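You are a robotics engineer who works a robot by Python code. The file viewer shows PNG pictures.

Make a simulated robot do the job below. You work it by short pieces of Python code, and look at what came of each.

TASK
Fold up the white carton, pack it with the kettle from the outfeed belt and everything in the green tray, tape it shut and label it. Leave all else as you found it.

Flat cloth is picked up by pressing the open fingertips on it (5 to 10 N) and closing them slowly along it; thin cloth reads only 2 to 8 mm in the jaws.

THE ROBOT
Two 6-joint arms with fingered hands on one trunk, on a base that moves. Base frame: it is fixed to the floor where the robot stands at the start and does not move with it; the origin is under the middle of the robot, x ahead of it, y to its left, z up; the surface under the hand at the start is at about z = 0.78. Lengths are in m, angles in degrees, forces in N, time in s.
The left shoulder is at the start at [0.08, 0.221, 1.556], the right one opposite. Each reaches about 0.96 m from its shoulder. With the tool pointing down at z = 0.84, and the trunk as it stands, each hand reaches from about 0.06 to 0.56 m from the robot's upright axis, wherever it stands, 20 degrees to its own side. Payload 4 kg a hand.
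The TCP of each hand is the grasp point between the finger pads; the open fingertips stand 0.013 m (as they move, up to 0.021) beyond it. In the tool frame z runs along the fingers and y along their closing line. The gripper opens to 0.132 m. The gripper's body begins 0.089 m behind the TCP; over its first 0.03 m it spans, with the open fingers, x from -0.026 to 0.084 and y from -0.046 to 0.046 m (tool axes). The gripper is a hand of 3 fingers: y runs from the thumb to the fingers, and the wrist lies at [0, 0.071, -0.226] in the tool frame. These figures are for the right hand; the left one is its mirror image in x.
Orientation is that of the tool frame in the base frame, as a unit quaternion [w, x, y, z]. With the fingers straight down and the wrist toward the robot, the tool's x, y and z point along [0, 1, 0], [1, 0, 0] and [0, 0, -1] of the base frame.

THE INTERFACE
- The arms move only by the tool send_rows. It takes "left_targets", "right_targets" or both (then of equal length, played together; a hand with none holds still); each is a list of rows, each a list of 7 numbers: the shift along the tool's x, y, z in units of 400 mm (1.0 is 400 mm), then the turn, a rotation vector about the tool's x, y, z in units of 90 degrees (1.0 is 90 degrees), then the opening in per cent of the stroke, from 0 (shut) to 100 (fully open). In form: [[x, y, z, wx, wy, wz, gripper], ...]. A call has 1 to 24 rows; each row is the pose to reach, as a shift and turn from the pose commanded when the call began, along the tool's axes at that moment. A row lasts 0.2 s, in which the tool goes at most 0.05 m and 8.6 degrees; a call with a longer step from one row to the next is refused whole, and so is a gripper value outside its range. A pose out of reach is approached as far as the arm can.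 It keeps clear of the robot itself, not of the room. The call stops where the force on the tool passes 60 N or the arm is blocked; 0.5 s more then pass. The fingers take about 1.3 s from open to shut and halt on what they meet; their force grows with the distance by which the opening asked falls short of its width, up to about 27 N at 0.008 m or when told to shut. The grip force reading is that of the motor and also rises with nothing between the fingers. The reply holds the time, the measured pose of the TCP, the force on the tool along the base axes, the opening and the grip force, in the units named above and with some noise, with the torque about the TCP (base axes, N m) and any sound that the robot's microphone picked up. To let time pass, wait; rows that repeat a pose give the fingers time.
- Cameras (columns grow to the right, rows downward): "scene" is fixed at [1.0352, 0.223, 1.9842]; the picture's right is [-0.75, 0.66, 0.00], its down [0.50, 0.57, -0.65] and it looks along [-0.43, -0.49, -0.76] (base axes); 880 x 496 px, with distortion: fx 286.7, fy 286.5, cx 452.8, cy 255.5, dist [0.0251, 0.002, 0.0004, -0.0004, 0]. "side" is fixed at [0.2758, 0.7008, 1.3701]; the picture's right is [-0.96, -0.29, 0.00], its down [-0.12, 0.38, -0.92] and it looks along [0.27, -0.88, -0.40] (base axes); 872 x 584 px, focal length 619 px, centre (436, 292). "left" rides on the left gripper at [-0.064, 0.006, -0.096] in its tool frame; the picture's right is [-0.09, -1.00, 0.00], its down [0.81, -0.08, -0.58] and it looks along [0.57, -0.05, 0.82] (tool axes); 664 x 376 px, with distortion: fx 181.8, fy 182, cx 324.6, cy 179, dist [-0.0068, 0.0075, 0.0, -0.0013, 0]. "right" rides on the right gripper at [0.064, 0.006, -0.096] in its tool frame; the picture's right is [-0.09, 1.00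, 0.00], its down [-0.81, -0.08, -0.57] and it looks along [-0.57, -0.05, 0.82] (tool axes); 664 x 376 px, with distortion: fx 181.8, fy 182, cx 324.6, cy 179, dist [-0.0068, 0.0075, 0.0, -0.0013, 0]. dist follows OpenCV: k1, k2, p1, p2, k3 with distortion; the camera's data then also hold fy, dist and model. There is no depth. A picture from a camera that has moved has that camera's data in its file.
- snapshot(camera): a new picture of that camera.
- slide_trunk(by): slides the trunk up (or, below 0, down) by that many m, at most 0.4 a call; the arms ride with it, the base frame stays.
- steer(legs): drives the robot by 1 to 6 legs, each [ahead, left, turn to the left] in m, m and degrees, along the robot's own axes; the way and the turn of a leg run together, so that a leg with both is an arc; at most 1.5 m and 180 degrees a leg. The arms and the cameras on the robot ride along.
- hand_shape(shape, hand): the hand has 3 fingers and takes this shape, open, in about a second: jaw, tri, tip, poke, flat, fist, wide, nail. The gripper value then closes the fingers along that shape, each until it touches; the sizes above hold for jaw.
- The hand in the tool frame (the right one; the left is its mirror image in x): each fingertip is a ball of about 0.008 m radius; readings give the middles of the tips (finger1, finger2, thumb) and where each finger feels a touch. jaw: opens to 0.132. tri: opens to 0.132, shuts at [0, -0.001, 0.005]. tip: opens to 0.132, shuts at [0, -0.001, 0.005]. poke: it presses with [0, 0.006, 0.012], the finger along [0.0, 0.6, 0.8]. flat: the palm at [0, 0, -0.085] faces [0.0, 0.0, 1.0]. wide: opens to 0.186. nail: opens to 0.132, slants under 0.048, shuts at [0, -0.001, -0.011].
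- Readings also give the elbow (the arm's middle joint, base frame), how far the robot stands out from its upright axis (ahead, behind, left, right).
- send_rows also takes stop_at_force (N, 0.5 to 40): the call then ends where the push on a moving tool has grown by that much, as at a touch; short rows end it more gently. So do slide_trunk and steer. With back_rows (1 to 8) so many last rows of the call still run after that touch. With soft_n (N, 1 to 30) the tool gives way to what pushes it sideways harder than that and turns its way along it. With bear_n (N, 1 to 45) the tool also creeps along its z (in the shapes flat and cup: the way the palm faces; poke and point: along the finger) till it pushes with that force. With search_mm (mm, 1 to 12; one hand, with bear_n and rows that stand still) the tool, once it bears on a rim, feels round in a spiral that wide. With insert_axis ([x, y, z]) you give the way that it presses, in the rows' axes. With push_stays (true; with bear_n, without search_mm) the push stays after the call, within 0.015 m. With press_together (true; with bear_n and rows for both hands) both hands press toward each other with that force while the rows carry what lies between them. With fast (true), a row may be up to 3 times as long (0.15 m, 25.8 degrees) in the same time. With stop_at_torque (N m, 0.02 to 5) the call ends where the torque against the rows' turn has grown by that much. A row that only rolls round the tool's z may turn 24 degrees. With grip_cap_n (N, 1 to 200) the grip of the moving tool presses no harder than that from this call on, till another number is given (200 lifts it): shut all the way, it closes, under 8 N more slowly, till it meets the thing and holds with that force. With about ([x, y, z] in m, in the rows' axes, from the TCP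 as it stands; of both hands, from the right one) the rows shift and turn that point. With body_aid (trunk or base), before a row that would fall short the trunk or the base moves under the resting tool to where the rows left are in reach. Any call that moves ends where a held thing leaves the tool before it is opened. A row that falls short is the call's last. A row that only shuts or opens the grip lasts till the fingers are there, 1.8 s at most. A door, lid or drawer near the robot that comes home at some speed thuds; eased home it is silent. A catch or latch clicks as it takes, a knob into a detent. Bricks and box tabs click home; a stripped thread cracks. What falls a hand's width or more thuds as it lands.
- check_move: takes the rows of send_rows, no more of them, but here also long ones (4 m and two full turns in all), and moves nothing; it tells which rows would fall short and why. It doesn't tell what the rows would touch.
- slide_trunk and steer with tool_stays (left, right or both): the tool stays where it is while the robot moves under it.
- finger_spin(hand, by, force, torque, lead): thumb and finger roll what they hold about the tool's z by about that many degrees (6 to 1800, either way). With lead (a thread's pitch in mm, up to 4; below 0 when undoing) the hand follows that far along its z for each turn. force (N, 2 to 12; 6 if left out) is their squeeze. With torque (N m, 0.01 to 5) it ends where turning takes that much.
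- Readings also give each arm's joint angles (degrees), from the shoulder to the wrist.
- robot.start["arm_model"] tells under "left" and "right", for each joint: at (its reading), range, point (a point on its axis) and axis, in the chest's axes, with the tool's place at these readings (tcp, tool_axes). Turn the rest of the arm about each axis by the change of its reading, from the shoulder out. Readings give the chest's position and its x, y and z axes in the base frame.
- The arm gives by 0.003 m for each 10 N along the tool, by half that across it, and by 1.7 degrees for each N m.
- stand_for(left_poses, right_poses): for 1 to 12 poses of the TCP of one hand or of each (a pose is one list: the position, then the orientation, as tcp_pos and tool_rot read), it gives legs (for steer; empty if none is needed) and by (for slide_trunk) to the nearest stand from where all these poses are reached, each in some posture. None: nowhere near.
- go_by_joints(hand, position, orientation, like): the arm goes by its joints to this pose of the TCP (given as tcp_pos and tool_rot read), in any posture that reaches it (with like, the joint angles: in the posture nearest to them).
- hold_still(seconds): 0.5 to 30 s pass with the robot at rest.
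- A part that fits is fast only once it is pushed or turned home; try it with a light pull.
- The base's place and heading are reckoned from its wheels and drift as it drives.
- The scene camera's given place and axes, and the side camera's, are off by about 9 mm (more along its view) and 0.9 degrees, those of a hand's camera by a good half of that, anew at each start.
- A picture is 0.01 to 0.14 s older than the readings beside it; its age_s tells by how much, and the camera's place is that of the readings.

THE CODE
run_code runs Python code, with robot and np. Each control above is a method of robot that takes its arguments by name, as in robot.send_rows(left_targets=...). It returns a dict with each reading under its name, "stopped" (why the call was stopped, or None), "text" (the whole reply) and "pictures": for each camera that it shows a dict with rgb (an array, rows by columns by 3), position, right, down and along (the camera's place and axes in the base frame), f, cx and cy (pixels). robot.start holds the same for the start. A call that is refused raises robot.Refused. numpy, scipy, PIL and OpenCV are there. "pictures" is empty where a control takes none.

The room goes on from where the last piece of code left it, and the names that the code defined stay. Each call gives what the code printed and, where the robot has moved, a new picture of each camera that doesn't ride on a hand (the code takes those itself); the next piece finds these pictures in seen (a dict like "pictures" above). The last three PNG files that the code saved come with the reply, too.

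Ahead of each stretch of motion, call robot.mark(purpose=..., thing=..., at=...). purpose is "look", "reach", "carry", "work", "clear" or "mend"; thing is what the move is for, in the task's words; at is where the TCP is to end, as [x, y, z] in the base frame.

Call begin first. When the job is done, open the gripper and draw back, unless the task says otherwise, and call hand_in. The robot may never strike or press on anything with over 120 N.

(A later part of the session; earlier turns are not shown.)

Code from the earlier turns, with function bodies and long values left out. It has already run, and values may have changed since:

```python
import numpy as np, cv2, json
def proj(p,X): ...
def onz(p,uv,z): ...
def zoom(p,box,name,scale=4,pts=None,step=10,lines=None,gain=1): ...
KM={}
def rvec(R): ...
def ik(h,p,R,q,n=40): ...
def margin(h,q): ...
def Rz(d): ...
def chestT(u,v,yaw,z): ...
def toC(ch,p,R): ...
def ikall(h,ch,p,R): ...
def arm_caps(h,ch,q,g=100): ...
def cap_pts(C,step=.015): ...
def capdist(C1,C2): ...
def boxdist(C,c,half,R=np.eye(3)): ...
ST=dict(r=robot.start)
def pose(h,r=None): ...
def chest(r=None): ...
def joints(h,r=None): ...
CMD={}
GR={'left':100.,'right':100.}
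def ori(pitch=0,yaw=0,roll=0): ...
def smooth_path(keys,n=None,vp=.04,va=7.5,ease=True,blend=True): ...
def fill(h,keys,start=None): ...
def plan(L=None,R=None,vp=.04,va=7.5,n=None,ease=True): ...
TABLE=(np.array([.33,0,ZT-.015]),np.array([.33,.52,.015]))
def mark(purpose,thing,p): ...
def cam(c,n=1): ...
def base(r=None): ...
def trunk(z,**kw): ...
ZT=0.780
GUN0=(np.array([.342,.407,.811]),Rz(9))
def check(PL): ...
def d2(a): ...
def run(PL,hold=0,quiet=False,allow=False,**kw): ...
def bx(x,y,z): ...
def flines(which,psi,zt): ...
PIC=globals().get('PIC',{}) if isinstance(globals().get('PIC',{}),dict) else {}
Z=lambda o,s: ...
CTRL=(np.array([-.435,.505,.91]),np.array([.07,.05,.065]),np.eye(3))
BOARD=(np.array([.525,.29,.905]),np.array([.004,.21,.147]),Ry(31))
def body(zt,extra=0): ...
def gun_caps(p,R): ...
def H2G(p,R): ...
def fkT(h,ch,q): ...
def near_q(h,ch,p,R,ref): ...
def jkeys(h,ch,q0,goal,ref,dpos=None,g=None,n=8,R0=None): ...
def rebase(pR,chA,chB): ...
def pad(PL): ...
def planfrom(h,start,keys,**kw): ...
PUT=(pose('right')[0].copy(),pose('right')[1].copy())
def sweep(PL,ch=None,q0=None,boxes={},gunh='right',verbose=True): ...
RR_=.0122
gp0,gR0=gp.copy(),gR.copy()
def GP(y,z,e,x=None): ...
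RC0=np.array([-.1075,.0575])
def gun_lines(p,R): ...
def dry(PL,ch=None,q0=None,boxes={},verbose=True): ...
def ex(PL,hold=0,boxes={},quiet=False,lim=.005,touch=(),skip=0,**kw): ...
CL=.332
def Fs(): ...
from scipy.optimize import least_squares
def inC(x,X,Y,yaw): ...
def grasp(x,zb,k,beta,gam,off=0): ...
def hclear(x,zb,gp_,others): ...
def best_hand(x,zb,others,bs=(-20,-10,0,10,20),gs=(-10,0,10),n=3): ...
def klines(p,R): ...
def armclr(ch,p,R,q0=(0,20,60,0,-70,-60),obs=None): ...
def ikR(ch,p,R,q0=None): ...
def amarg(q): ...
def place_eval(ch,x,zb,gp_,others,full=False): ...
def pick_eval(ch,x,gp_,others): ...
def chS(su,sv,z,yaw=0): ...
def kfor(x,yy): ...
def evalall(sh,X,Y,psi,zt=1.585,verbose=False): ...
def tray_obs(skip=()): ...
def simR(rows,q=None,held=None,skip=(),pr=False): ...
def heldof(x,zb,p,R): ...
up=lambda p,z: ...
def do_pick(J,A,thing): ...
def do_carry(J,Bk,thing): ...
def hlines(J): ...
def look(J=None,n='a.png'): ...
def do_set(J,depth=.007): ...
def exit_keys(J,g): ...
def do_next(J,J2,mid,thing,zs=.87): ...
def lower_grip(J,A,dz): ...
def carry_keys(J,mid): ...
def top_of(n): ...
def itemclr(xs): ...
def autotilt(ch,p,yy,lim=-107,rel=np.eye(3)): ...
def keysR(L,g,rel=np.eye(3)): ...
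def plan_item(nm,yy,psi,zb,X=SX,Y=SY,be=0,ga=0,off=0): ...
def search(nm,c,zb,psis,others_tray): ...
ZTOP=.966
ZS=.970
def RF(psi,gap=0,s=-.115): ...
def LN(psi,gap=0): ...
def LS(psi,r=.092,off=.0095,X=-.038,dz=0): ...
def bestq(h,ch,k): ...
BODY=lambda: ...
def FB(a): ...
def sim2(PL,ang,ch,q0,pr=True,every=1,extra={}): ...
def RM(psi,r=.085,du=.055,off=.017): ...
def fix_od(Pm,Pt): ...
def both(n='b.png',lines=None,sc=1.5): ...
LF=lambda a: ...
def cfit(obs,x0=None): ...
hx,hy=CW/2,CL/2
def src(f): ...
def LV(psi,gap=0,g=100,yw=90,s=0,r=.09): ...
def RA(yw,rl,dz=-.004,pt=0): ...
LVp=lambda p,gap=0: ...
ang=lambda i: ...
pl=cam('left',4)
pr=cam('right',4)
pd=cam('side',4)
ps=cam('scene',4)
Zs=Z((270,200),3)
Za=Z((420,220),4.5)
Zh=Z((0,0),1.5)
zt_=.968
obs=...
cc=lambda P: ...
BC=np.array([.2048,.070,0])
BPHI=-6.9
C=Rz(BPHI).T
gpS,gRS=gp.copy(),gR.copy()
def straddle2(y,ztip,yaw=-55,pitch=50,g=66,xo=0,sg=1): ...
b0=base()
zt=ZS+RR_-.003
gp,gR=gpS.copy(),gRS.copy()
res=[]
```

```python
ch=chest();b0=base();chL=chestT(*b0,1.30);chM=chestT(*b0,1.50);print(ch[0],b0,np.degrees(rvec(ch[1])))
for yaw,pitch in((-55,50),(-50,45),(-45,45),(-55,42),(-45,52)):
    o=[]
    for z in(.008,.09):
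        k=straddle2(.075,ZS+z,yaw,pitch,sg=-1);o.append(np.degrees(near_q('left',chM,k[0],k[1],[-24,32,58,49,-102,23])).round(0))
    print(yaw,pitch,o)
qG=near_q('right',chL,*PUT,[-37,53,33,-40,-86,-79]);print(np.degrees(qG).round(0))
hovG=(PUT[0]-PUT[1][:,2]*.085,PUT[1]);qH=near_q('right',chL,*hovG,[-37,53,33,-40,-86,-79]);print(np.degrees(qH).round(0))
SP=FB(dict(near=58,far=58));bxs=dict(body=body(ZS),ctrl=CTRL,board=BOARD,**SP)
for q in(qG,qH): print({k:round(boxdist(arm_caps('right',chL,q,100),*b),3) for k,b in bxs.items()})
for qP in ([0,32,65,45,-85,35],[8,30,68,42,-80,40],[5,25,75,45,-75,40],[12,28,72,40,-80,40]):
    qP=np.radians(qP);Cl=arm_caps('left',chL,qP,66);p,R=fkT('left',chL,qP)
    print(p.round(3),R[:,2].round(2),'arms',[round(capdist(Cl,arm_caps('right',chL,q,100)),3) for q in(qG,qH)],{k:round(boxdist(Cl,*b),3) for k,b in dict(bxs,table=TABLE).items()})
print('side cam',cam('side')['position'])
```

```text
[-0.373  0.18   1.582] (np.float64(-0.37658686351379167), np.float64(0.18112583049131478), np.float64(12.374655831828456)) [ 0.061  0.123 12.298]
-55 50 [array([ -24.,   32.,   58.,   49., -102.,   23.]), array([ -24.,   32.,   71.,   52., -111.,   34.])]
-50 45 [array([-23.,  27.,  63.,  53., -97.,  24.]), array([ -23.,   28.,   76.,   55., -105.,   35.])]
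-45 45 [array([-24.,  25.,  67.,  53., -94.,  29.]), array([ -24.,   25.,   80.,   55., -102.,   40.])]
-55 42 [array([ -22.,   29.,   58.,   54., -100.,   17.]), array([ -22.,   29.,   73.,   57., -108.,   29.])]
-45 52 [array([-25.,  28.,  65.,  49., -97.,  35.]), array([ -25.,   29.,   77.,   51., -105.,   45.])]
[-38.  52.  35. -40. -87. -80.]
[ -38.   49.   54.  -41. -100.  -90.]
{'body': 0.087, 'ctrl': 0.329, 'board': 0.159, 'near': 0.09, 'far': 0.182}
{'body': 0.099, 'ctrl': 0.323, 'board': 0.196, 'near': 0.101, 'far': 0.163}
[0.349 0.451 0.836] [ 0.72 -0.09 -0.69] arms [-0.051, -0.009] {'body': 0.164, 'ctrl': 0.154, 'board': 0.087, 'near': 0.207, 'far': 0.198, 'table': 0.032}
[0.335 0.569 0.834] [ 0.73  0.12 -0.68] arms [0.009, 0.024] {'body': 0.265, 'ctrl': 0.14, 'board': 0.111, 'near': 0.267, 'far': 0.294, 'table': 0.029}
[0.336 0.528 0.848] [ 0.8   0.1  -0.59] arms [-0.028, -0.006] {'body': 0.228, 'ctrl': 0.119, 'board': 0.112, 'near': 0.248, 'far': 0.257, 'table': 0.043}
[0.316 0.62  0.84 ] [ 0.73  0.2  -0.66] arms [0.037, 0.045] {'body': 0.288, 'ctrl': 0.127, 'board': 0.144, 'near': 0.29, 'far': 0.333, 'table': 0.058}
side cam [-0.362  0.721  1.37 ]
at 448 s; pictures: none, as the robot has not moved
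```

```python
for p,R in (((.18,.70,1.30),ori(22,5,-70)),((.20,.68,1.28),ori(22,0,-75)),((.18,.72,1.27),ori(28,5,-75)),((.22,.66,1.31),ori(18,0,-80))):
    S=[q for q in ikall('left',ch,np.array(p),R) if q[4]<0]
    for qP in S:
        Cl=arm_caps('left',chL,qP,66)
        print(p,np.degrees(qP).round(0),'arms',[round(capdist(Cl,arm_caps('right',chL,q,100)),3) for q in(qG,qH)],{k:round(boxdist(Cl,*b),3) for k,b in dict(ctrl=CTRL,board=BOARD,table=TABLE).items()})
print(np.degrees(joints('left')).round(0),KM['left']['lim']*57.3)
```

```text
(0.18, 0.7, 1.3) [  34.   20.  105.   63. -103.   33.] arms [0.09, 0.122] {'ctrl': 0.053, 'board': 0.366, 'table': 0.227}
(0.2, 0.68, 1.28) [  32.   20.   99.   66. -101.   32.] arms [0.074, 0.115] {'ctrl': 0.059, 'board': 0.336, 'table': 0.217}
(0.18, 0.72, 1.27) [  35.   22.   99.   63. -104.   36.] arms [0.111, 0.148] {'ctrl': 0.059, 'board': 0.362, 'table': 0.226}
(0.22, 0.66, 1.31) [ 29.  20. 101.  70. -96.  36.] arms [0.049, 0.08] {'ctrl': 0.065, 'board': 0.328, 'table': 0.213}
[-40.  35.  47.  39. -68. 104.] [[-107.008  107.008]
 [ -66.005  124.009]
 [   2.     146.011]
 [-164.012  164.012]
 [-115.008  115.008]
 [-172.013  172.013]]
at 448 s; pictures: none, as the robot has not moved
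```

```python
PARK2=(np.array([.23,.72,1.275]),ori(24,3,-72),66)
hovU=rebase(hovG,chL,ch);print(hovU[0])
pL,RL=CMD['left'];pR,RR=CMD['right']
upL=(pL+C.T@np.array([-.012,0,.085]),RL,100);upR=(pR+C.T@np.array([.012,0,.075]),RR,3)
qu=near_q('left',ch,upL[0],upL[1],np.degrees(joints('left')))
kL=[(pL+C.T@np.array([-.002,0,.03]),RL,100),upL]+jkeys('left',ch,qu,PARK2[:2],[33,21,99,64,-102,34],dpos=[(.3,(0,0,.03))],g=(100,66),n=6)
qur=near_q('right',ch,upR[0],upR[1],np.degrees(joints('right')))
kR=[(pR+C.T@np.array([.002,0,.025]),RR,3),upR]+jkeys('right',ch,qur,hovU,[-38,49,54,-41,-100,-90],dpos=[(.3,(0,0,.035))],g=(3,100),n=6)
Lp=planfrom('left',(pL,RL,100),kL,vp=.045,va=7.5);Rp=planfrom('right',(pR,RR,3),kR,vp=.04,va=7);print(len(Lp),len(Rp))
n=max(len(Lp)+3,len(Rp));Rp=smooth_path(fill('right',kR),n,.04,7)
PL=pad({'left':Lp,'right':Rp});dry(PL,boxes=bxs);print({k:v.round(3).tolist() for k,v in ST['clr'].items() if k in('arms','near_l','near_r','far_r','far_l')});print(check(PL))
```

```text
[0.227 0.444 1.181]
20 17
left n 23 err 0.0000 margin [ 67.  89.  48. 102.  15.  59.] min|j6| 70 step 10 end [  32.   27.   90.   62. -100.   29.]
right n 23 err 0.0002 margin [ 69.  75.  52. 123.   4.  81.] min|j6| 100 step 4 end [ -38.   49.   54.  -41. -100.  -90.]
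  arms 0.050@0 {'table_l': (0.208, 0), 'table_r': (0.196, 0), 'body_l': (0.017, 0), 'body_r': (0.005, 0), 'ctrl_l': (0.264, 19), 'ctrl_r': (0.477, 22), 'board_l': (0.296, 10), 'board_r': (0.276, 11), 'near_l': (-0.01, 0), 'near_r': (0.039, 0), 'far_l': (0.042, 0), 'far_r': (-0.012, 1)}
{'arms': [0.05, 0.058, 0.066, 0.064, 0.062, 0.066, 0.074, 0.083, 0.096, 0.109, 0.121, 0.134, 0.148, 0.163, 0.176, 0.19, 0.2, 0.205, 0.206, 0.197, 0.175, 0.155, 0.143], 'near_l': [-0.01, 0.005, 0.032, 0.042, 0.052, 0.073, 0.101, 0.12, 0.134, 0.154, 0.182, 0.214, 0.249, 0.286, 0.322, 0.361, 0.399, 0.435, 0.446, 0.452, 0.452, 0.452, 0.452], 'near_r': [0.039, 0.042, 0.05, 0.065, 0.078, 0.088, 0.095, 0.103, 0.112, 0.115, 0.118, 0.119, 0.119, 0.125, 0.128, 0.131, 0.137, 0.148, 0.161, 0.176, 0.194, 0.21, 0.219], 'far_l': [0.042, 0.048, 0.059, 0.053, 0.056, 0.072, 0.089, 0.105, 0.119, 0.139, 0.169, 0.203, 0.24, 0.279, 0.318, 0.358, 0.398, 0.437, 0.471, 0.489, 0.489, 0.489, 0.489], 'far_r': [-0.009, -0.012, 0.011, 0.028, 0.038, 0.048, 0.057, 0.067, 0.076, 0.08, 0.084, 0.088, 0.092, 0.095, 0.1, 0.105, 0.114, 0.128, 0.145, 0.163, 0.184, 0.203, 0.213]}
every row is in reach
left fingertips at the last pose, as now bent (base frame): [[0.85, 0.533, 1.305], [0.844, 0.543, 1.284], [0.783, 0.409, 1.252]]
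right fingertips at the last pose, as now bent (base frame): [[0.694, 0.226, 1.174], [0.716, 0.235, 1.176], [0.713, 0.211, 1.176]]
at 448 s; pictures: scene, side
```

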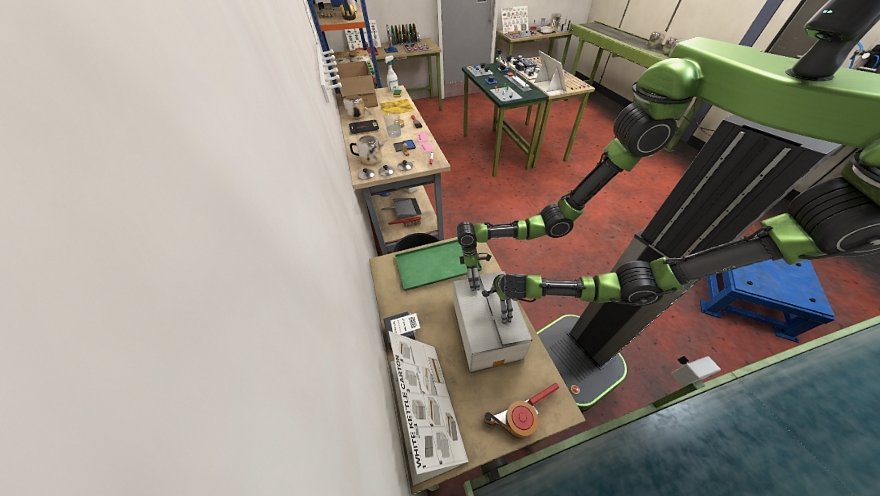

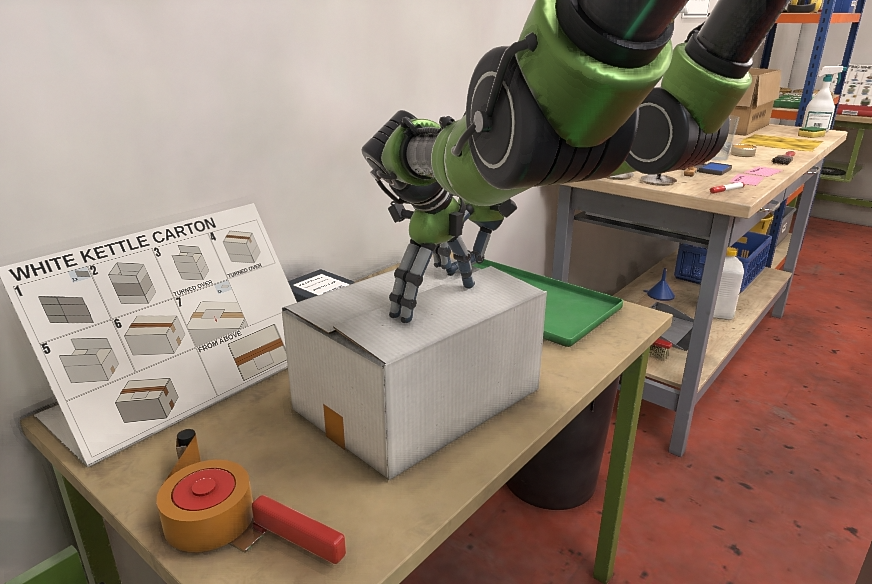

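```python
mark('reach','tape gun',hovU[0])
r=run(PL)
chk={h:{k:round(boxdist(arm_caps(h,chL,joints(h),100),*b),3) for k,b in dict(bxs,table=TABLE).items()} for h in KM};print(chk)
PIC['flapsS']=cam('side',2);PIC['gunA2']=cam('right',2)
if min(min(v.values()) for v in chk.values())>.04:
    mark('reach','tape gun',hovG[0]);r=trunk(1.30)
pr=cam('right',4);PIC['gunB2']=pr
zoom(pr,(170,0,500,260),'a.png',4,step=20,lines=gun_lines(*GUN0))
zoom(PIC['flapsS'],(130,200,580,584),'b.png',2.5,step=0,lines=LF(dict(near=58,far=58))+gun_lines(*GUN0))
```

```text
left [0.228 0.72  1.275] z [ 0.91  0.05 -0.41] y [0.07 0.96 0.28] F [ 0.8 -0.9  0.2]  T [-0.03  0.01 -0.02] w 0.0881 gf 0.0 q [  32.   26.   93.   62. -100.   30.]
right [0.226 0.445 1.181] z [ 0.06  0.07 -1.  ] y [-0.7   0.72  0.  ] F [ 0.8 -0.   0.5]  T [ 0.    0.04 -0.01] w 0.1319 gf 0.1 q [ -38.   47.   58.  -41. -101.  -92.]
t 453.8 []
{'left': {'body': 0.36, 'ctrl': 0.081, 'board': 0.321, 'near': 0.361, 'far': 0.411, 'table': 0.219}, 'right': {'body': 0.097, 'ctrl': 0.32, 'board': 0.203, 'near': 0.099, 'far': 0.16, 'table': 0.11}}
left [0.227 0.718 0.995] z [ 0.91  0.05 -0.41] y [0.07 0.96 0.28] F [0.3 1.3 0.1]  T [ 0.03 -0.02  0.02] w 0.0881 gf 0.1 q [  32.   26.   93.   62. -100.   30.]
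right [0.224 0.445 0.899] z [ 0.06  0.07 -1.  ] y [-0.7   0.72  0.  ] F [0.5 0.5 1.3]  T [ 0.02 -0.    0.01] w 0.1319 gf 0.0 q [ -38.   47.   58.  -41. -101.  -92.]
t 457.8 []
chest [-0.373  0.184  1.3  ]
at 458 s; pictures: scene, side, a.png, b.png
```

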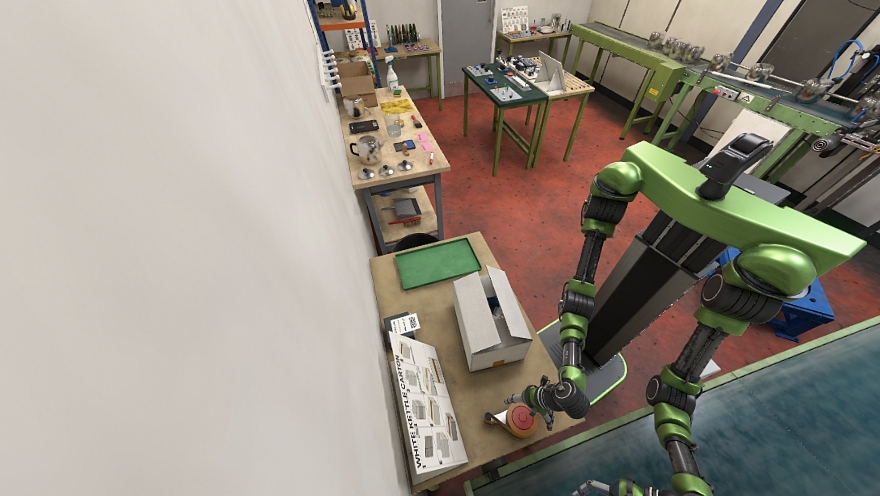

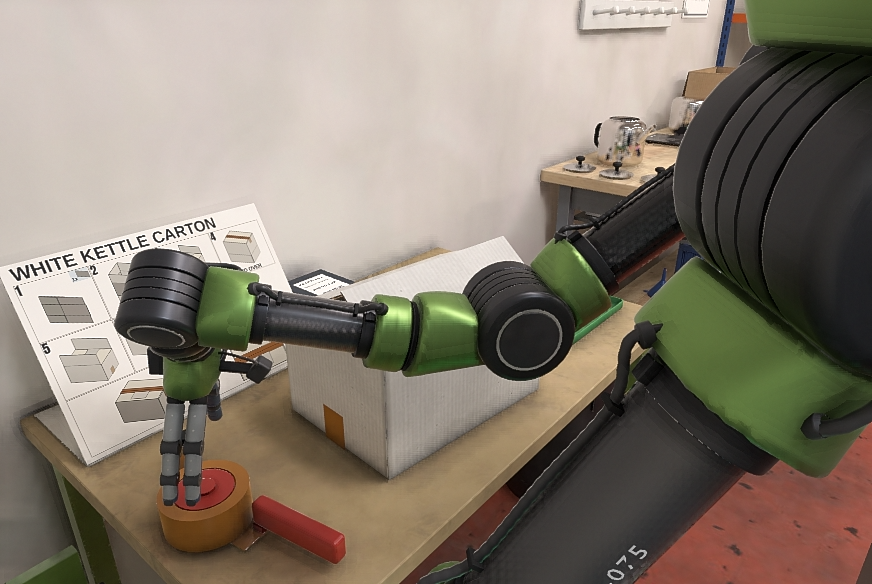

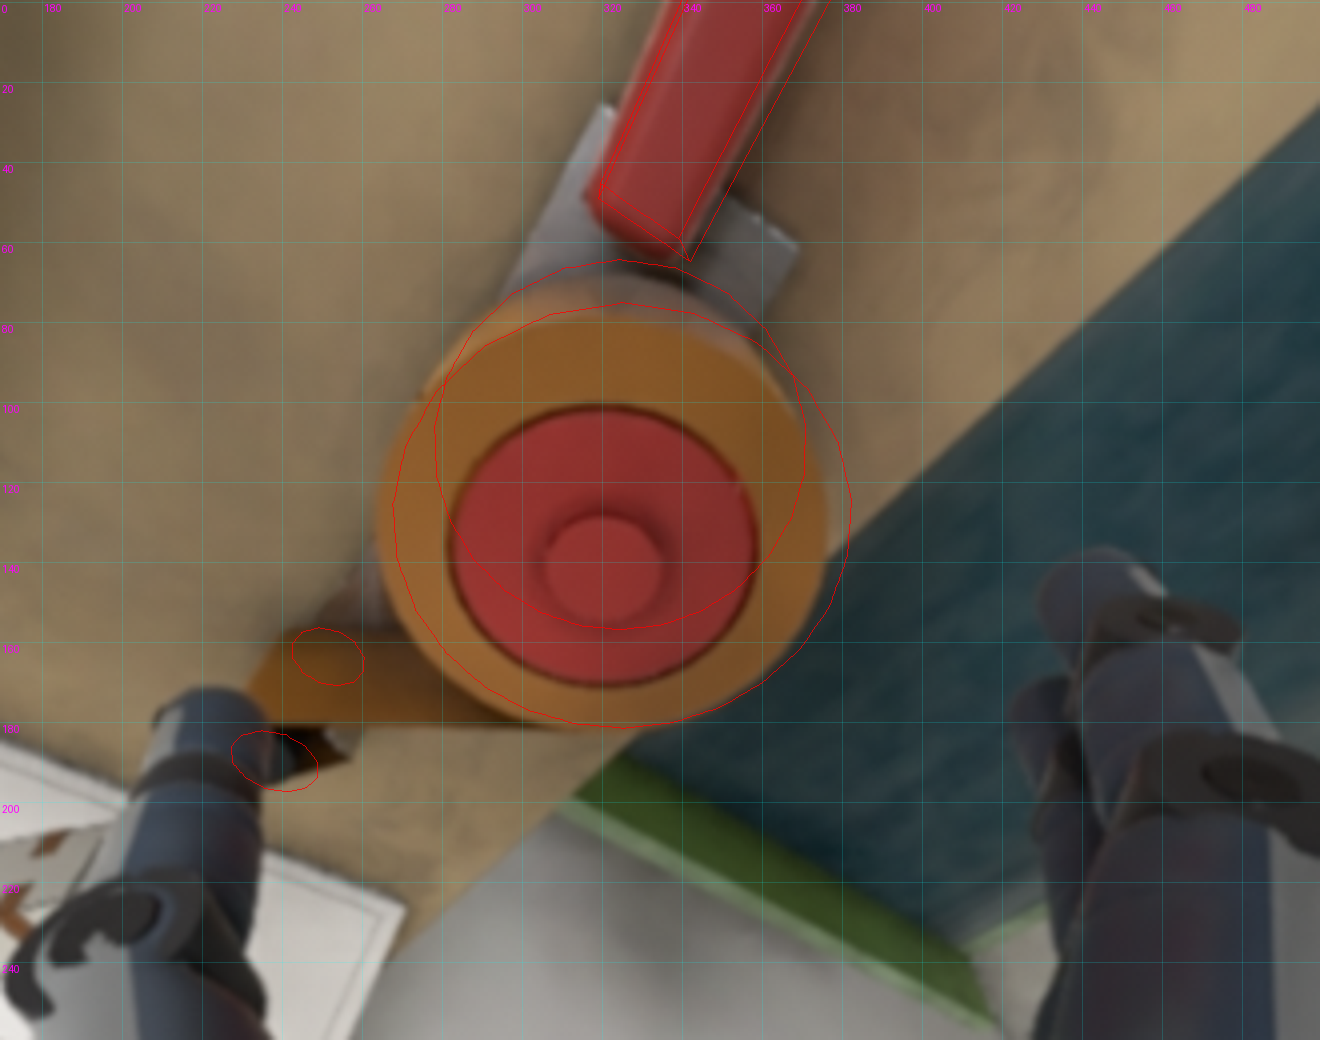

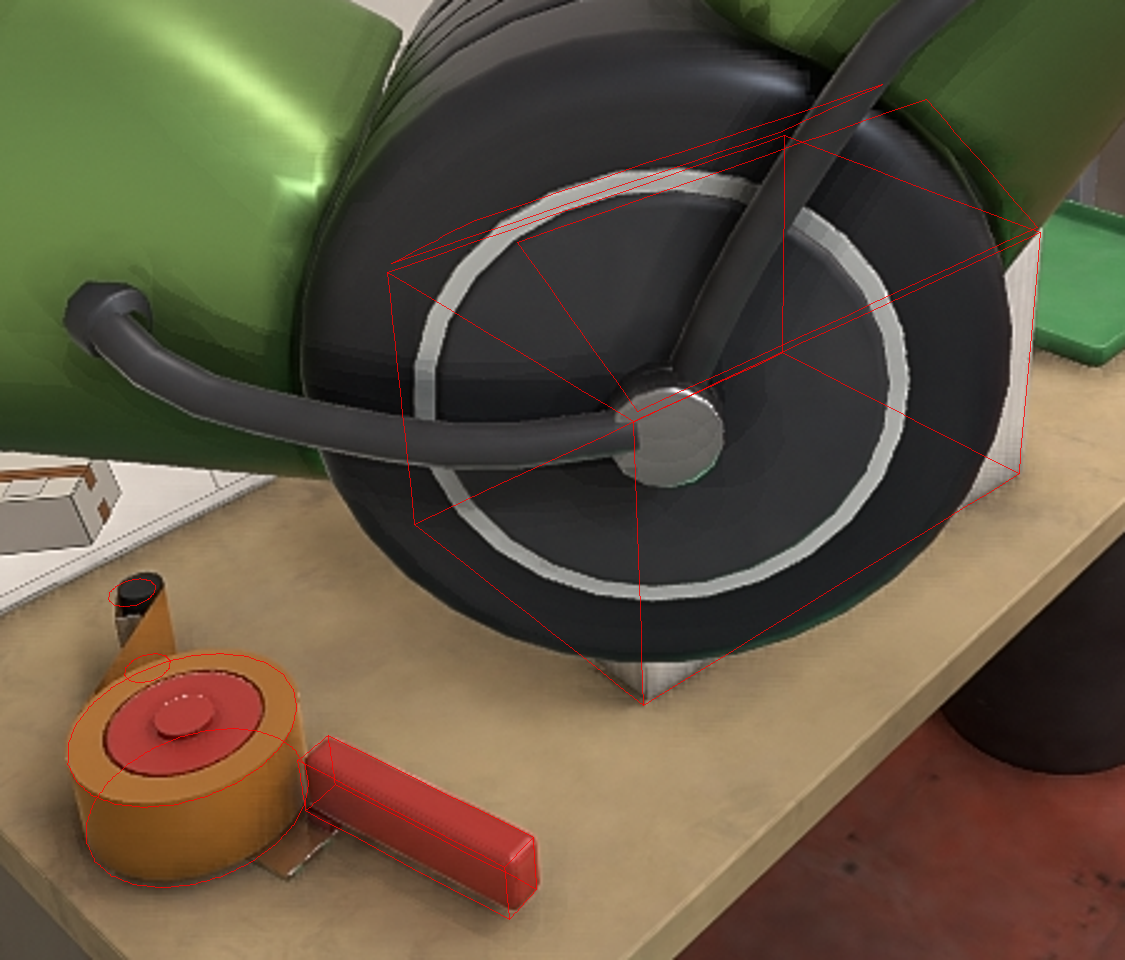

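```python
Zg=Z((170,0),4)
def circfit(P):
    P=np.array(P)[:,:2];s=least_squares(lambda x:np.linalg.norm(P-x[:2],axis=1)-x[2],[*P.mean(0),.04]);return s.x
ring=circfit([onz(pr,Zg(*uv),.836) for uv in[(605,403),(600,688),(448,545),(759,545)]]);outer=circfit([onz(pr,Zg(*uv),.836) for uv in[(375,515),(828,520),(595,732),(605,312)]])
A=onz(pr,Zg(603,103),.784);B=onz(pr,Zg(798,243),.784);print(ring,outer,A,B)
hl=[onz(pr,Zg(*uv),.822) for uv in((584,194),(660,0))];print('handle dir',np.degrees(np.arctan2(*(hl[0]-hl[1])[[1,0]])))
Gref=(PUT[0]-PUT[1]@gR0.T@gp0,PUT[1]@gR0.T);print('ref',Gref[0],np.degrees(rvec(Gref[1])),'roll c',Gref[0]+Gref[1]@[*RC0,0],'plate',Gref[0]+Gref[1]@[-.181,.073,-.027],Gref[0]+Gref[1]@[-.179,.018,-.029])
zoom(PIC['gunB'],(170,0,500,260),'a.png',4,step=20,lines=gun_lines(*Gref))
zoom(PIC['grip0'],(170,0,500,300),'b.png',3.5,step=20,lines=gun_lines(*Gref))
```

```text
[0.231 0.445 0.037] [0.231 0.444 0.053] [0.166 0.393 0.784] [0.157 0.445 0.784]
handle dir 11.210155768213358
ref [0.34  0.412 0.809] [-0.123  0.509  9.157] roll c [0.225 0.452 0.81 ] plate [0.15  0.455 0.784] [0.16  0.401 0.782]
at 458 s; pictures: a.png, b.png
```

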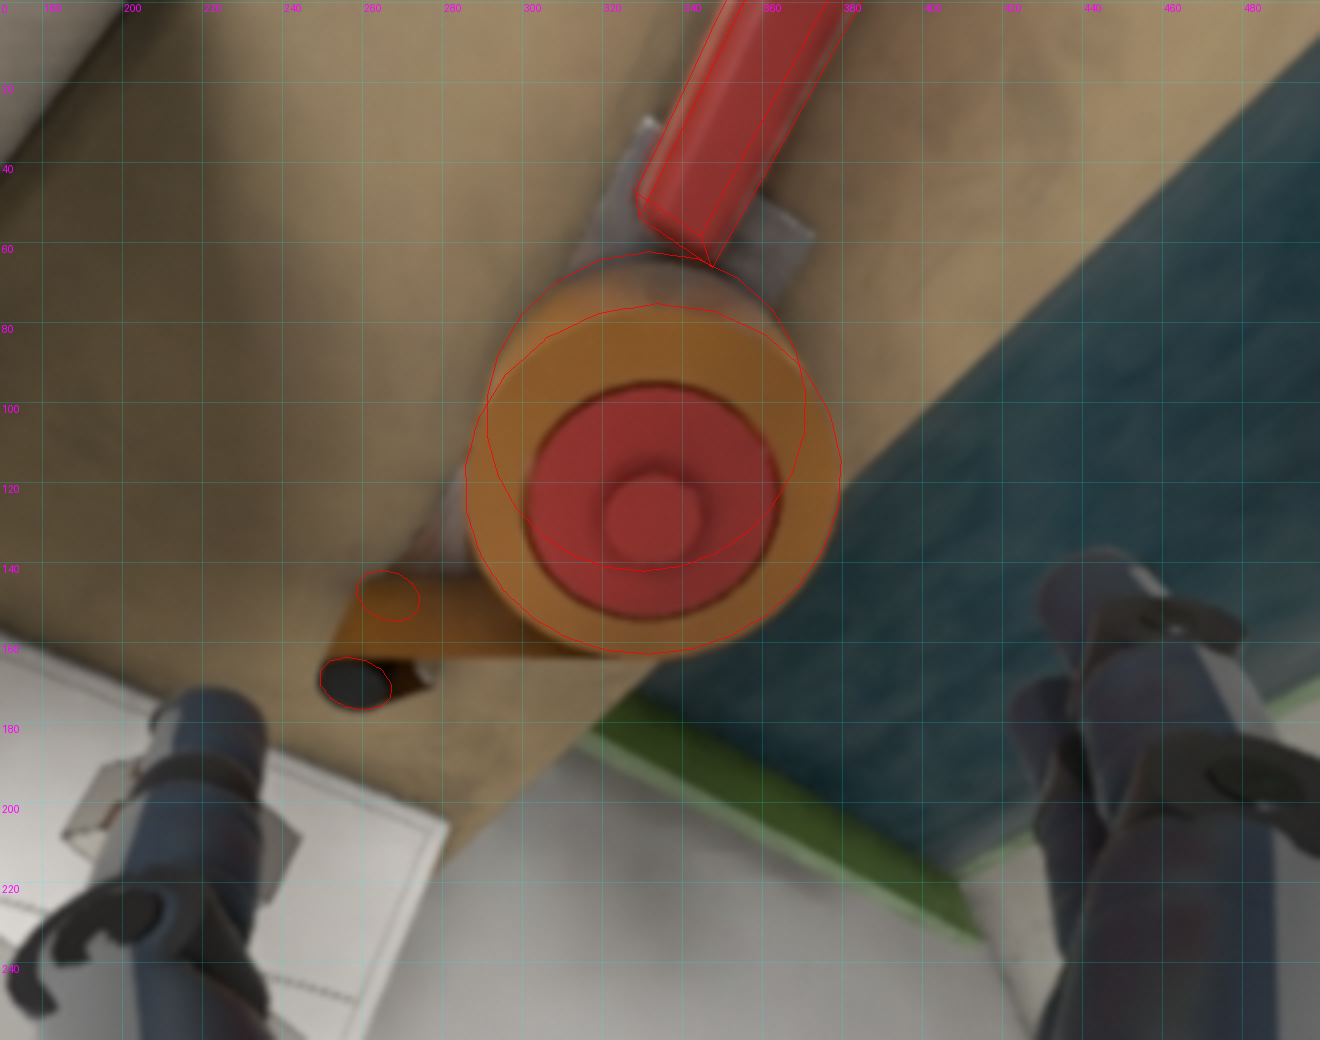

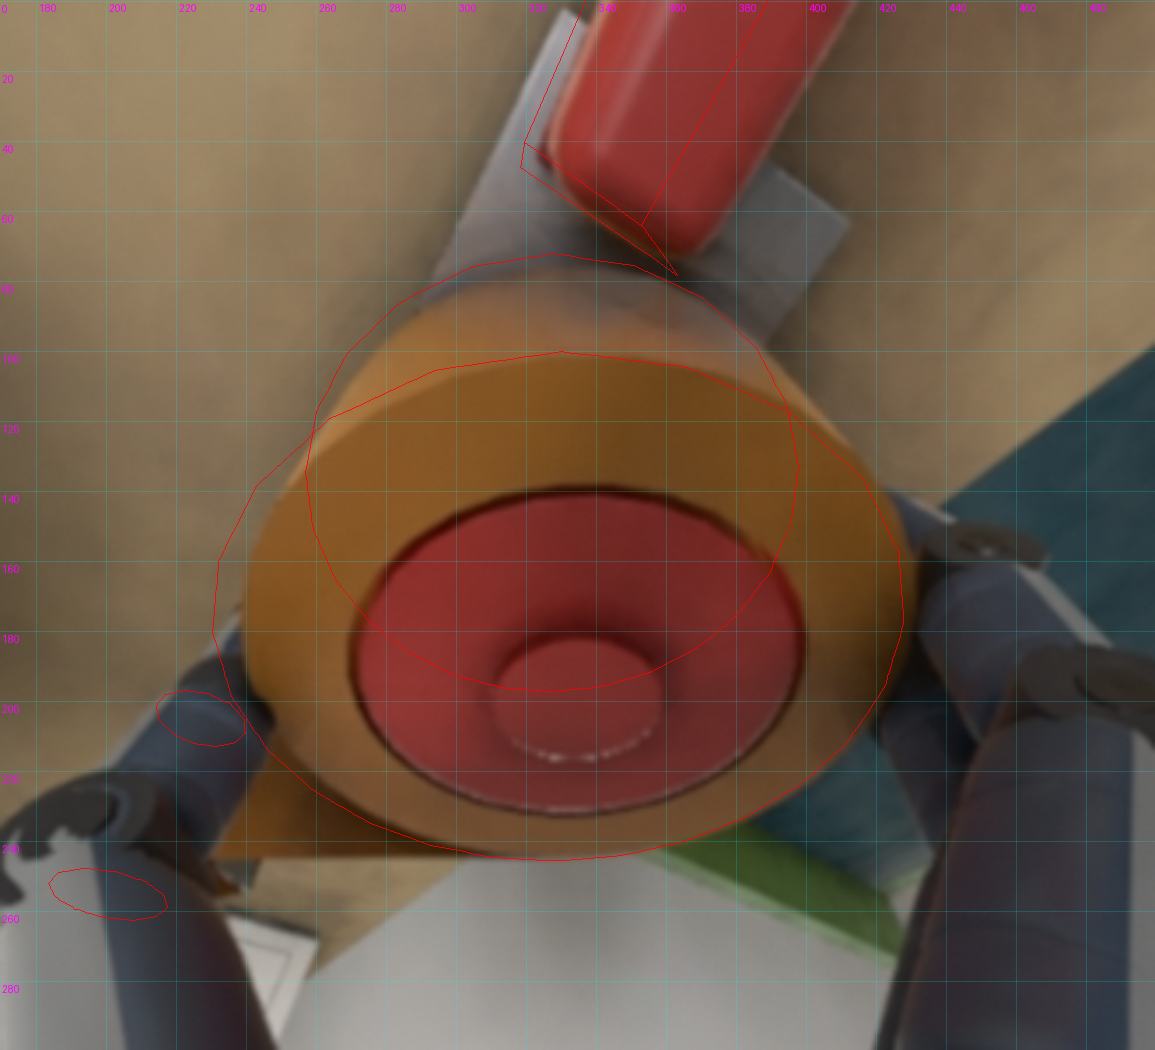

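```python
sh_=np.array([.0062,-.0072,0]);PUT2=(PUT[0]+sh_,Rz(.5)@PUT[1])
mark('reach','tape gun',PUT2[0])
PL=plan(R=[(PUT2[0]-PUT2[1][:,2]*.045,PUT2[1],100),(PUT2[0],PUT2[1],100)],vp=.03)
r=ex(PL,boxes=bxs,quiet=True);print(Fs())
assert np.linalg.norm(ST['r']['right_force'])<4
p,R=CMD['right']
r=run({'right':[(p,R,85),(p,R,60),(p,R,60)]},grip_cap_n=200)
print(r['right_fingertips'])
pr=cam('right',4);PIC['grip0b']=pr;zoom(pr,(210,0,450,270),'a.png',4,step=20,gain=1.3);zoom(PIC['grip0'],(210,0,450,270),'b.png',4,step=20,gain=1.3)
```

```text
{'left': [0.0, -0.1, 0.4], 'right': [-0.1, 0.2, -0.5]}
left [0.227 0.721 0.993] z [ 0.91  0.05 -0.41] y [0.07 0.96 0.28] F [0.1 1.  0.2] Fm [0.12 0.13 0.21] T [0.01 0.03 0.02] w 0.0881 gf 0.0 q [  32.   26.   93.   62. -100.   30.]
right [0.237 0.445 0.815] z [ 0.06  0.07 -1.  ] y [-0.7   0.72  0.01] F [-0.4 -1.  -0.3] Fm [ 0.21 -0.45  0.38] T [0.04 0.05 0.02] w 0.1051 gf 27.2 q [-37.  49.  41. -40. -89. -82.]
t 461.1 ['right_touch: [[0.0097, 0.0549, 0.0066], [-0.0115, 0.0542, 0.0056], [-0.0015, -0.0507, 0.0037]]']
[[0.0111, 0.0595, 0.0059], [-0.0126, 0.0591, 0.0058], [0.0006, -0.058, 0.0043]]
at 461 s; pictures: scene, side, a.png, b.png
```

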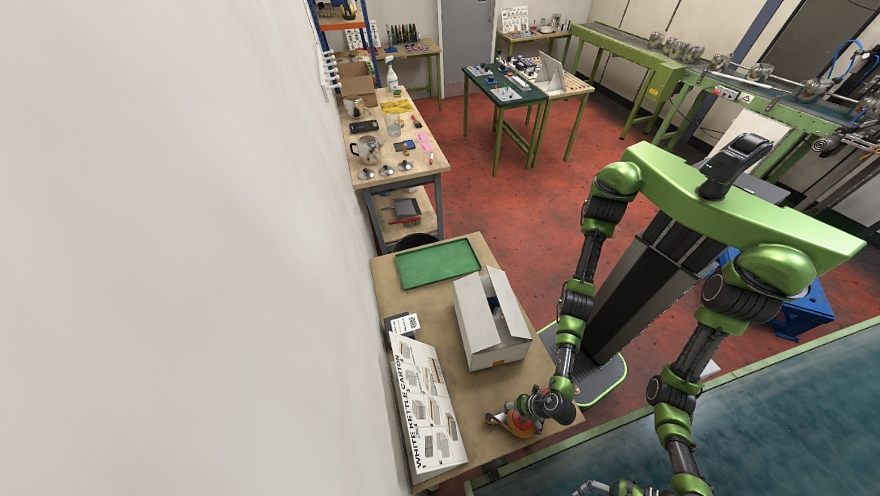

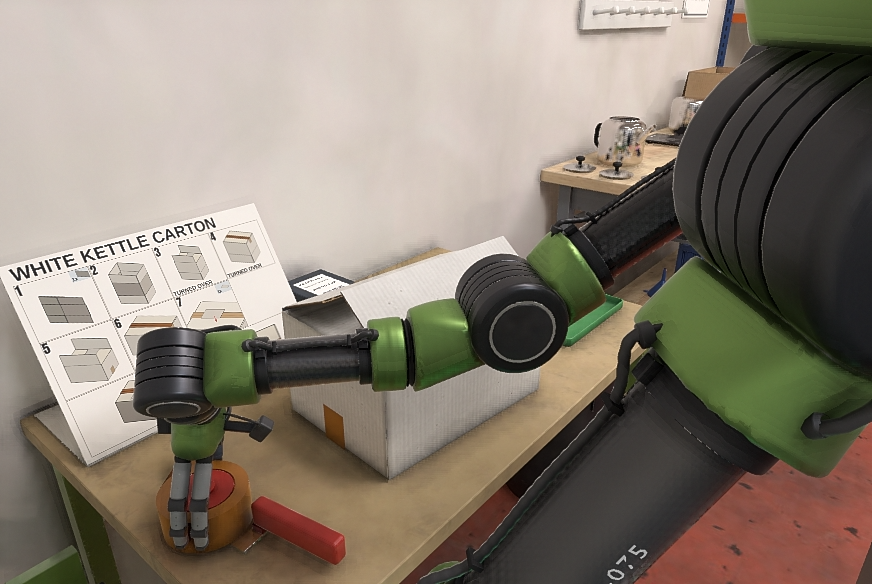

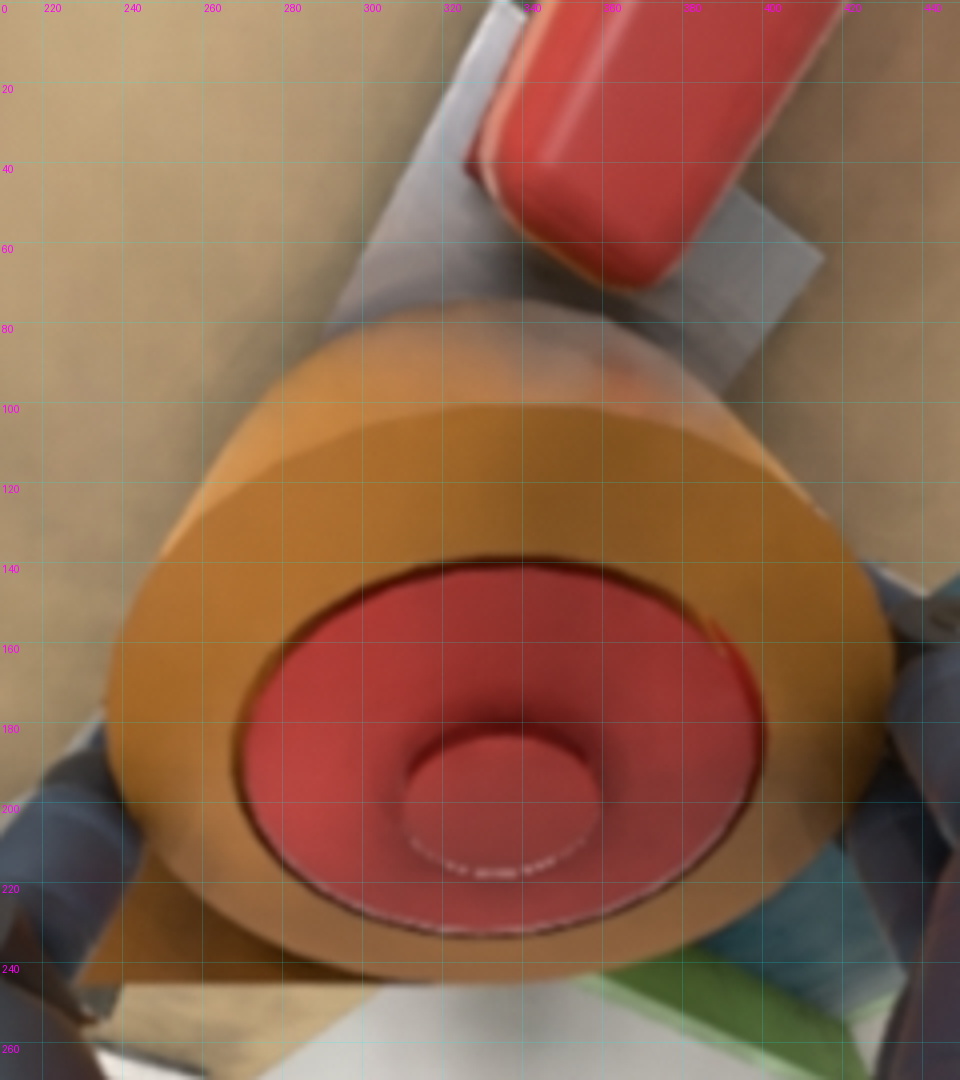

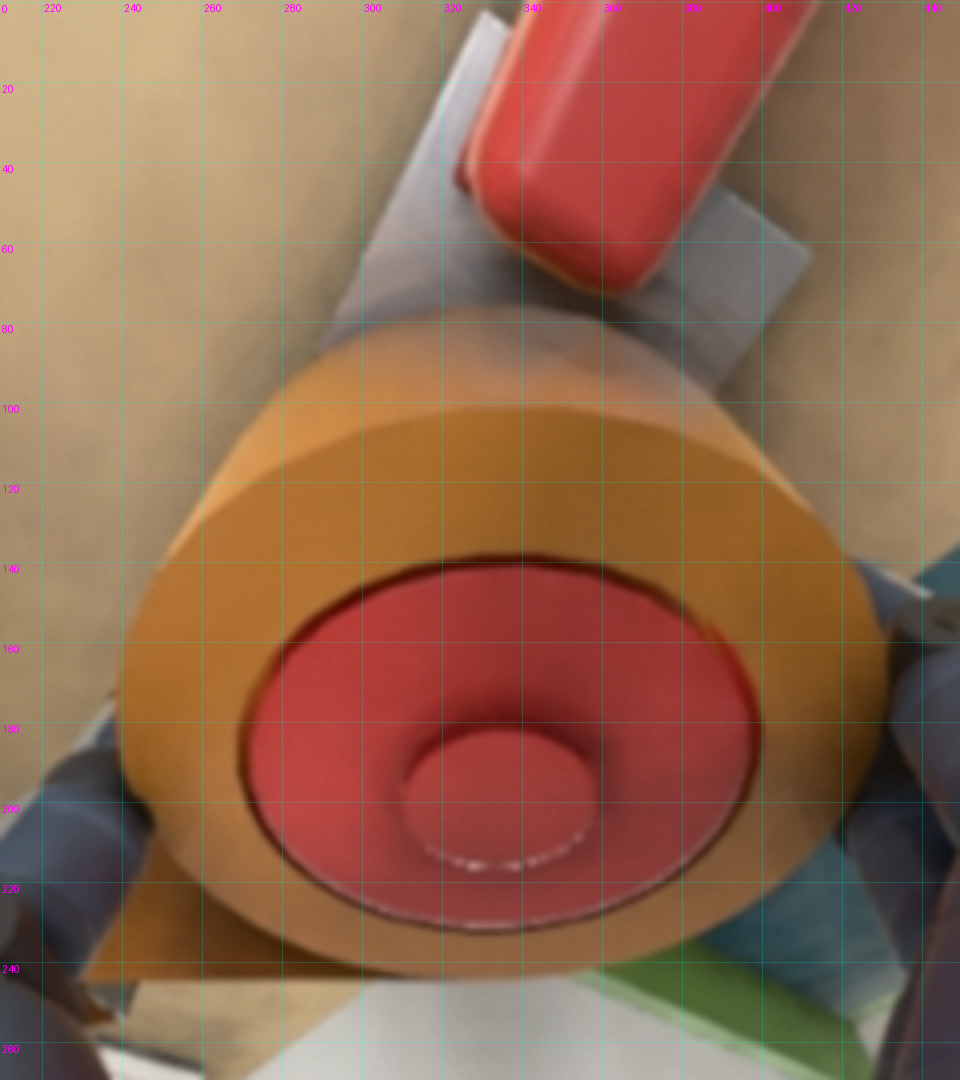

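```python
PUT2m=(pose('right')[0].copy(),pose('right')[1].copy())
mark('carry','tape gun',PUT2m[0]+[0,0,.20])
r=trunk(1.50);GR['right']=60
ch=chest();gp,gR=gpS.copy(),gRS.copy()
pre=GP(-CL/2-RR_-.03,ZS-.05,97);preU=GP(-CL/2-RR_-.055,ZS+.07,97)
STR=lambda z,y=.075:straddle2(y,ZS+z,-47,47,sg=-1)
hovL=STR(.095)
for dp in ([(.1,(0,.03,.07)),(.2,(0,.02,.12)),(.35,(0,0,.16)),(.55,(0,0,.15)),(.75,(0,0,.10))],):
    Rk=jkeys('right',ch,joints('right'),preU,[55,-18,115,62,-68,0],dpos=dp,n=10)+[pre]
    PLr=plan(R=Rk,va=7)['right']
    Lk=jkeys('left',ch,joints('left'),hovL,[-24,26,80,54,-103,40],dpos=[(.3,(0,0,.03)),(.7,(0,0,.05))],n=6,g=(66,66))
    PLl=plan(L=Lk)['left'];print(len(PLr),len(PLl))
    st=(CMD['left'][0],CMD['left'][1],GR['left'])
    PL={'right':PLr,'left':[st]*(len(PLr)-len(PLl))+PLl}
    bxs=dict(body=body(ZS),board=BOARD,**SP)
    qe=dry(PL,boxes=bxs);D=sweep(PL,boxes=bxs)
    for k in('gun-far','gun-near','gun-body','gun-left','gun-board'): print(k,np.round(D[k],2))
    print(ST['clr']['arms'].round(2));print(check(PL)[:200])
```

```text
left [0.228 0.721 1.193] z [ 0.91  0.05 -0.41] y [0.07 0.96 0.28] F [ 0.8  0.2 -0.9]  T [-0.03  0.01  0.  ] w 0.0881 gf 0.1 q [  32.   26.   93.   62. -100.   30.]
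right [0.236 0.446 1.013] z [ 0.07  0.07 -0.99] y [-0.7   0.71  0.  ] F [-0.4 -0.4 -4.1]  T [ 0.04 -0.06 -0.05] w 0.1048 gf 27.4 q [-37.  48.  43. -40. -89. -83.]
t 464.2 ['right_touch: [[0.0097, 0.0549, 0.0053], [-0.0112, 0.0543, 0.0065], [-0.0012, -0.0508, 0.0046]]']
chest [-0.371  0.186  1.498]
33 18
left n 33 err 0.0000 margin [ 75.  92.  53. 102.   8. 128.] min|j6| 100 step 4 end [ -24.   27.   80.   54. -105.   41.]
right n 33 err 0.0001 margin [43. 52. 29. 93.  3. 90.] min|j6| 77 step 6 end [ 62. -14. 100.  71. -77. -20.]
  arms 0.128@0 {'table_r': (0.193, 32), 'table_l': (0.277, 32), 'body_r': (0.052, 32), 'body_l': (0.086, 32), 'board_r': (0.241, 9), 'board_l': (0.293, 28), 'near_r': (0.051, 32), 'near_l': (0.032, 32), 'far_r': (0.071, 22), 'far_l': (0.033, 32)}
   {'gun-left': (0.215, 0), 'gun-own': (0.146, 1), 'gun-table': (0.128, 32), 'gun-body': (0.03, 32), 'gun-board': (0.171, 6), 'gun-near': (0.049, 26), 'gun-far': (0.013, 22)}
gun-far [0.16 0.15 0.14 0.13 0.1  0.09 0.08 0.06 0.06 0.06 0.06 0.07 0.07 0.07 0.06 0.06 0.05 0.05 0.04 0.03 0.03 0.02 0.01 0.02 0.02 0.03 0.04 0.05 0.06 0.05 0.06
 0.06 0.06]
gun-near [0.14 0.14 0.14 0.13 0.12 0.1  0.09 0.08 0.08 0.08 0.09 0.1  0.11 0.12 0.13 0.14 0.13 0.13 0.12 0.1  0.09 0.08 0.07 0.06 0.05 0.05 0.05 0.05 0.06 0.05 0.06
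 0.07 0.06]
gun-body [0.13 0.14 0.14 0.12 0.1  0.08 0.08 0.07 0.07 0.07 0.08 0.07 0.07 0.07 0.06 0.06 0.05 0.05 0.05 0.04 0.04 0.04 0.04 0.04 0.04 0.05 0.06 0.07 0.08 0.06 0.04
 0.03 0.03]
gun-left [0.21 0.22 0.22 0.23 0.26 0.27 0.27 0.28 0.29 0.3  0.32 0.34 0.36 0.38 0.4  0.41 0.41 0.41 0.41 0.41 0.41 0.41 0.41 0.42 0.41 0.4  0.4  0.38 0.36 0.33 0.3
 0.27 0.26]
gun-board [0.18 0.18 0.17 0.17 0.17 0.17 0.17 0.17 0.17 0.17 0.17 0.18 0.18 0.19 0.19 0.2  0.22 0.23 0.24 0.26 0.28 0.29 0.31 0.33 0.34 0.36 0.38 0.39 0.41 0.4  0.38
 0.36 0.35]
[0.13 0.15 0.18 0.21 0.25 0.28 0.3  0.33 0.33 0.33 0.33 0.33 0.33 0.33 0.33 0.33 0.33 0.33 0.33 0.33 0.33 0.33 0.33 0.33 0.33 0.33 0.32 0.29 0.27 0.25 0.24
 0.23 0.22]
every row is in reach
left fingertips at the last pose, as now bent (base frame): [[0.637, -0.061, 1.081], [0.636, -0.043, 1.064], [0.534, -0.068, 1.064]]
right fingertips at the last pose, as now ben
at 464 s; pictures: scene, side
```

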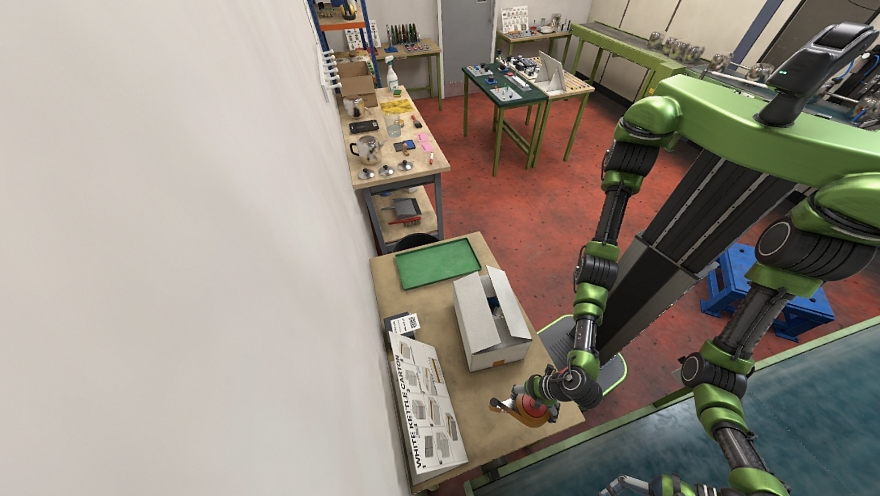

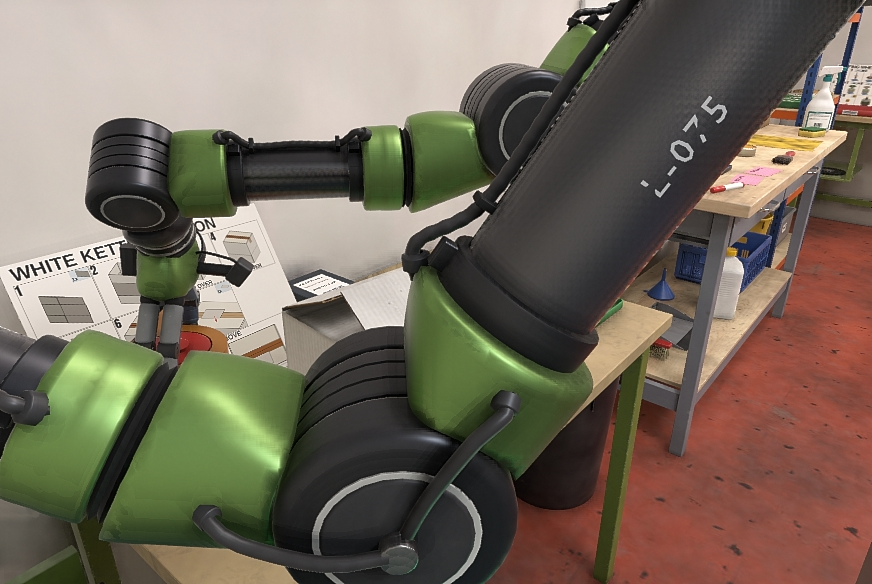

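```python
ps=cam('scene',4);pd=cam('side',3)
for a in(50,54,58): print(a,proj(pd,flines('near',a,ZTOP)[3][1]).round(1),proj(pd,flines('near',a,ZTOP)[3][0]).round(1),proj(ps,flines('far',a,ZTOP)[3][1]).round(1),proj(ps,flines('near',a,ZTOP)[3][1]).round(1))
zoom(ps,(440,255,550,380),'a.png',8,step=10,lines=LF(dict(near=54,far=54)))
SP=FB(dict(near=52,far=52));bxs=dict(body=body(ZS),board=BOARD,**SP)
preU=GP(-CL/2-RR_-.06,ZS+.085,97)
dp=[(.1,(0,.025,.055)),(.2,(0,.02,.10)),(.35,(0,0,.14)),(.55,(0,0,.165)),(.72,(0,0,.15)),(.88,(0,0,.08))]
Rk=jkeys('right',ch,joints('right'),preU,[55,-18,115,62,-68,0],dpos=dp,n=12)+[pre]
PLr=plan(R=Rk,va=7)['right'];PL={'right':PLr,'left':[st]*(len(PLr)-len(PLl))+PLl}
qe=dry(PL,boxes=bxs);D=sweep(PL,boxes=bxs)
for k in('gun-far','gun-near','gun-body'): print(k,np.round(D[k],2))
```

```text
50 [340.1 289.6] [504.8 233.1] [496.6 339. ] [512.4 335.9]
54 [338.1 292.8] [502.3 236. ] [497.7 339.5] [510.8 336.9]
58 [336.5 296.4] [500.1 239.2] [498.8 340. ] [509.3 337.9]
left n 34 err 0.0000 margin [ 75.  92.  53. 102.   8. 128.] min|j6| 100 step 4 end [ -24.   27.   80.   54. -105.   41.]
right n 34 err 0.0001 margin [41. 52. 26. 93.  3. 91.] min|j6| 77 step 6 end [ 62. -14. 100.  71. -77. -20.]
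  arms 0.128@0 {'table_r': (0.193, 33), 'table_l': (0.277, 33), 'body_r': (0.052, 33), 'body_l': (0.086, 33), 'board_r': (0.231, 8), 'board_l': (0.293, 29), 'near_r': (0.053, 33), 'near_l': (0.021, 33), 'far_r': (0.064, 8), 'far_l': (0.022, 33)}
   {'gun-left': (0.217, 0), 'gun-own': (0.146, 1), 'gun-table': (0.128, 33), 'gun-body': (0.03, 33), 'gun-board': (0.159, 7), 'gun-near': (0.057, 30), 'gun-far': (0.041, 9)}
gun-far [0.16 0.15 0.14 0.12 0.1  0.08 0.07 0.05 0.04 0.04 0.04 0.05 0.07 0.08 0.08 0.08 0.08 0.08 0.07 0.07 0.06 0.06 0.05 0.05 0.04 0.04 0.05 0.05 0.06 0.06 0.06
 0.06 0.06 0.06]
gun-near [0.13 0.14 0.14 0.13 0.12 0.11 0.1  0.09 0.08 0.08 0.09 0.1  0.11 0.13 0.14 0.15 0.15 0.14 0.14 0.13 0.12 0.11 0.1  0.09 0.08 0.07 0.07 0.06 0.06 0.06 0.06
 0.07 0.07 0.06]
gun-body [0.13 0.14 0.13 0.11 0.09 0.08 0.06 0.06 0.05 0.06 0.07 0.07 0.07 0.07 0.07 0.08 0.08 0.08 0.08 0.08 0.09 0.09 0.09 0.09 0.09 0.09 0.09 0.1  0.1  0.09 0.06
 0.04 0.03 0.03]
at 464 s; pictures: a.png
```

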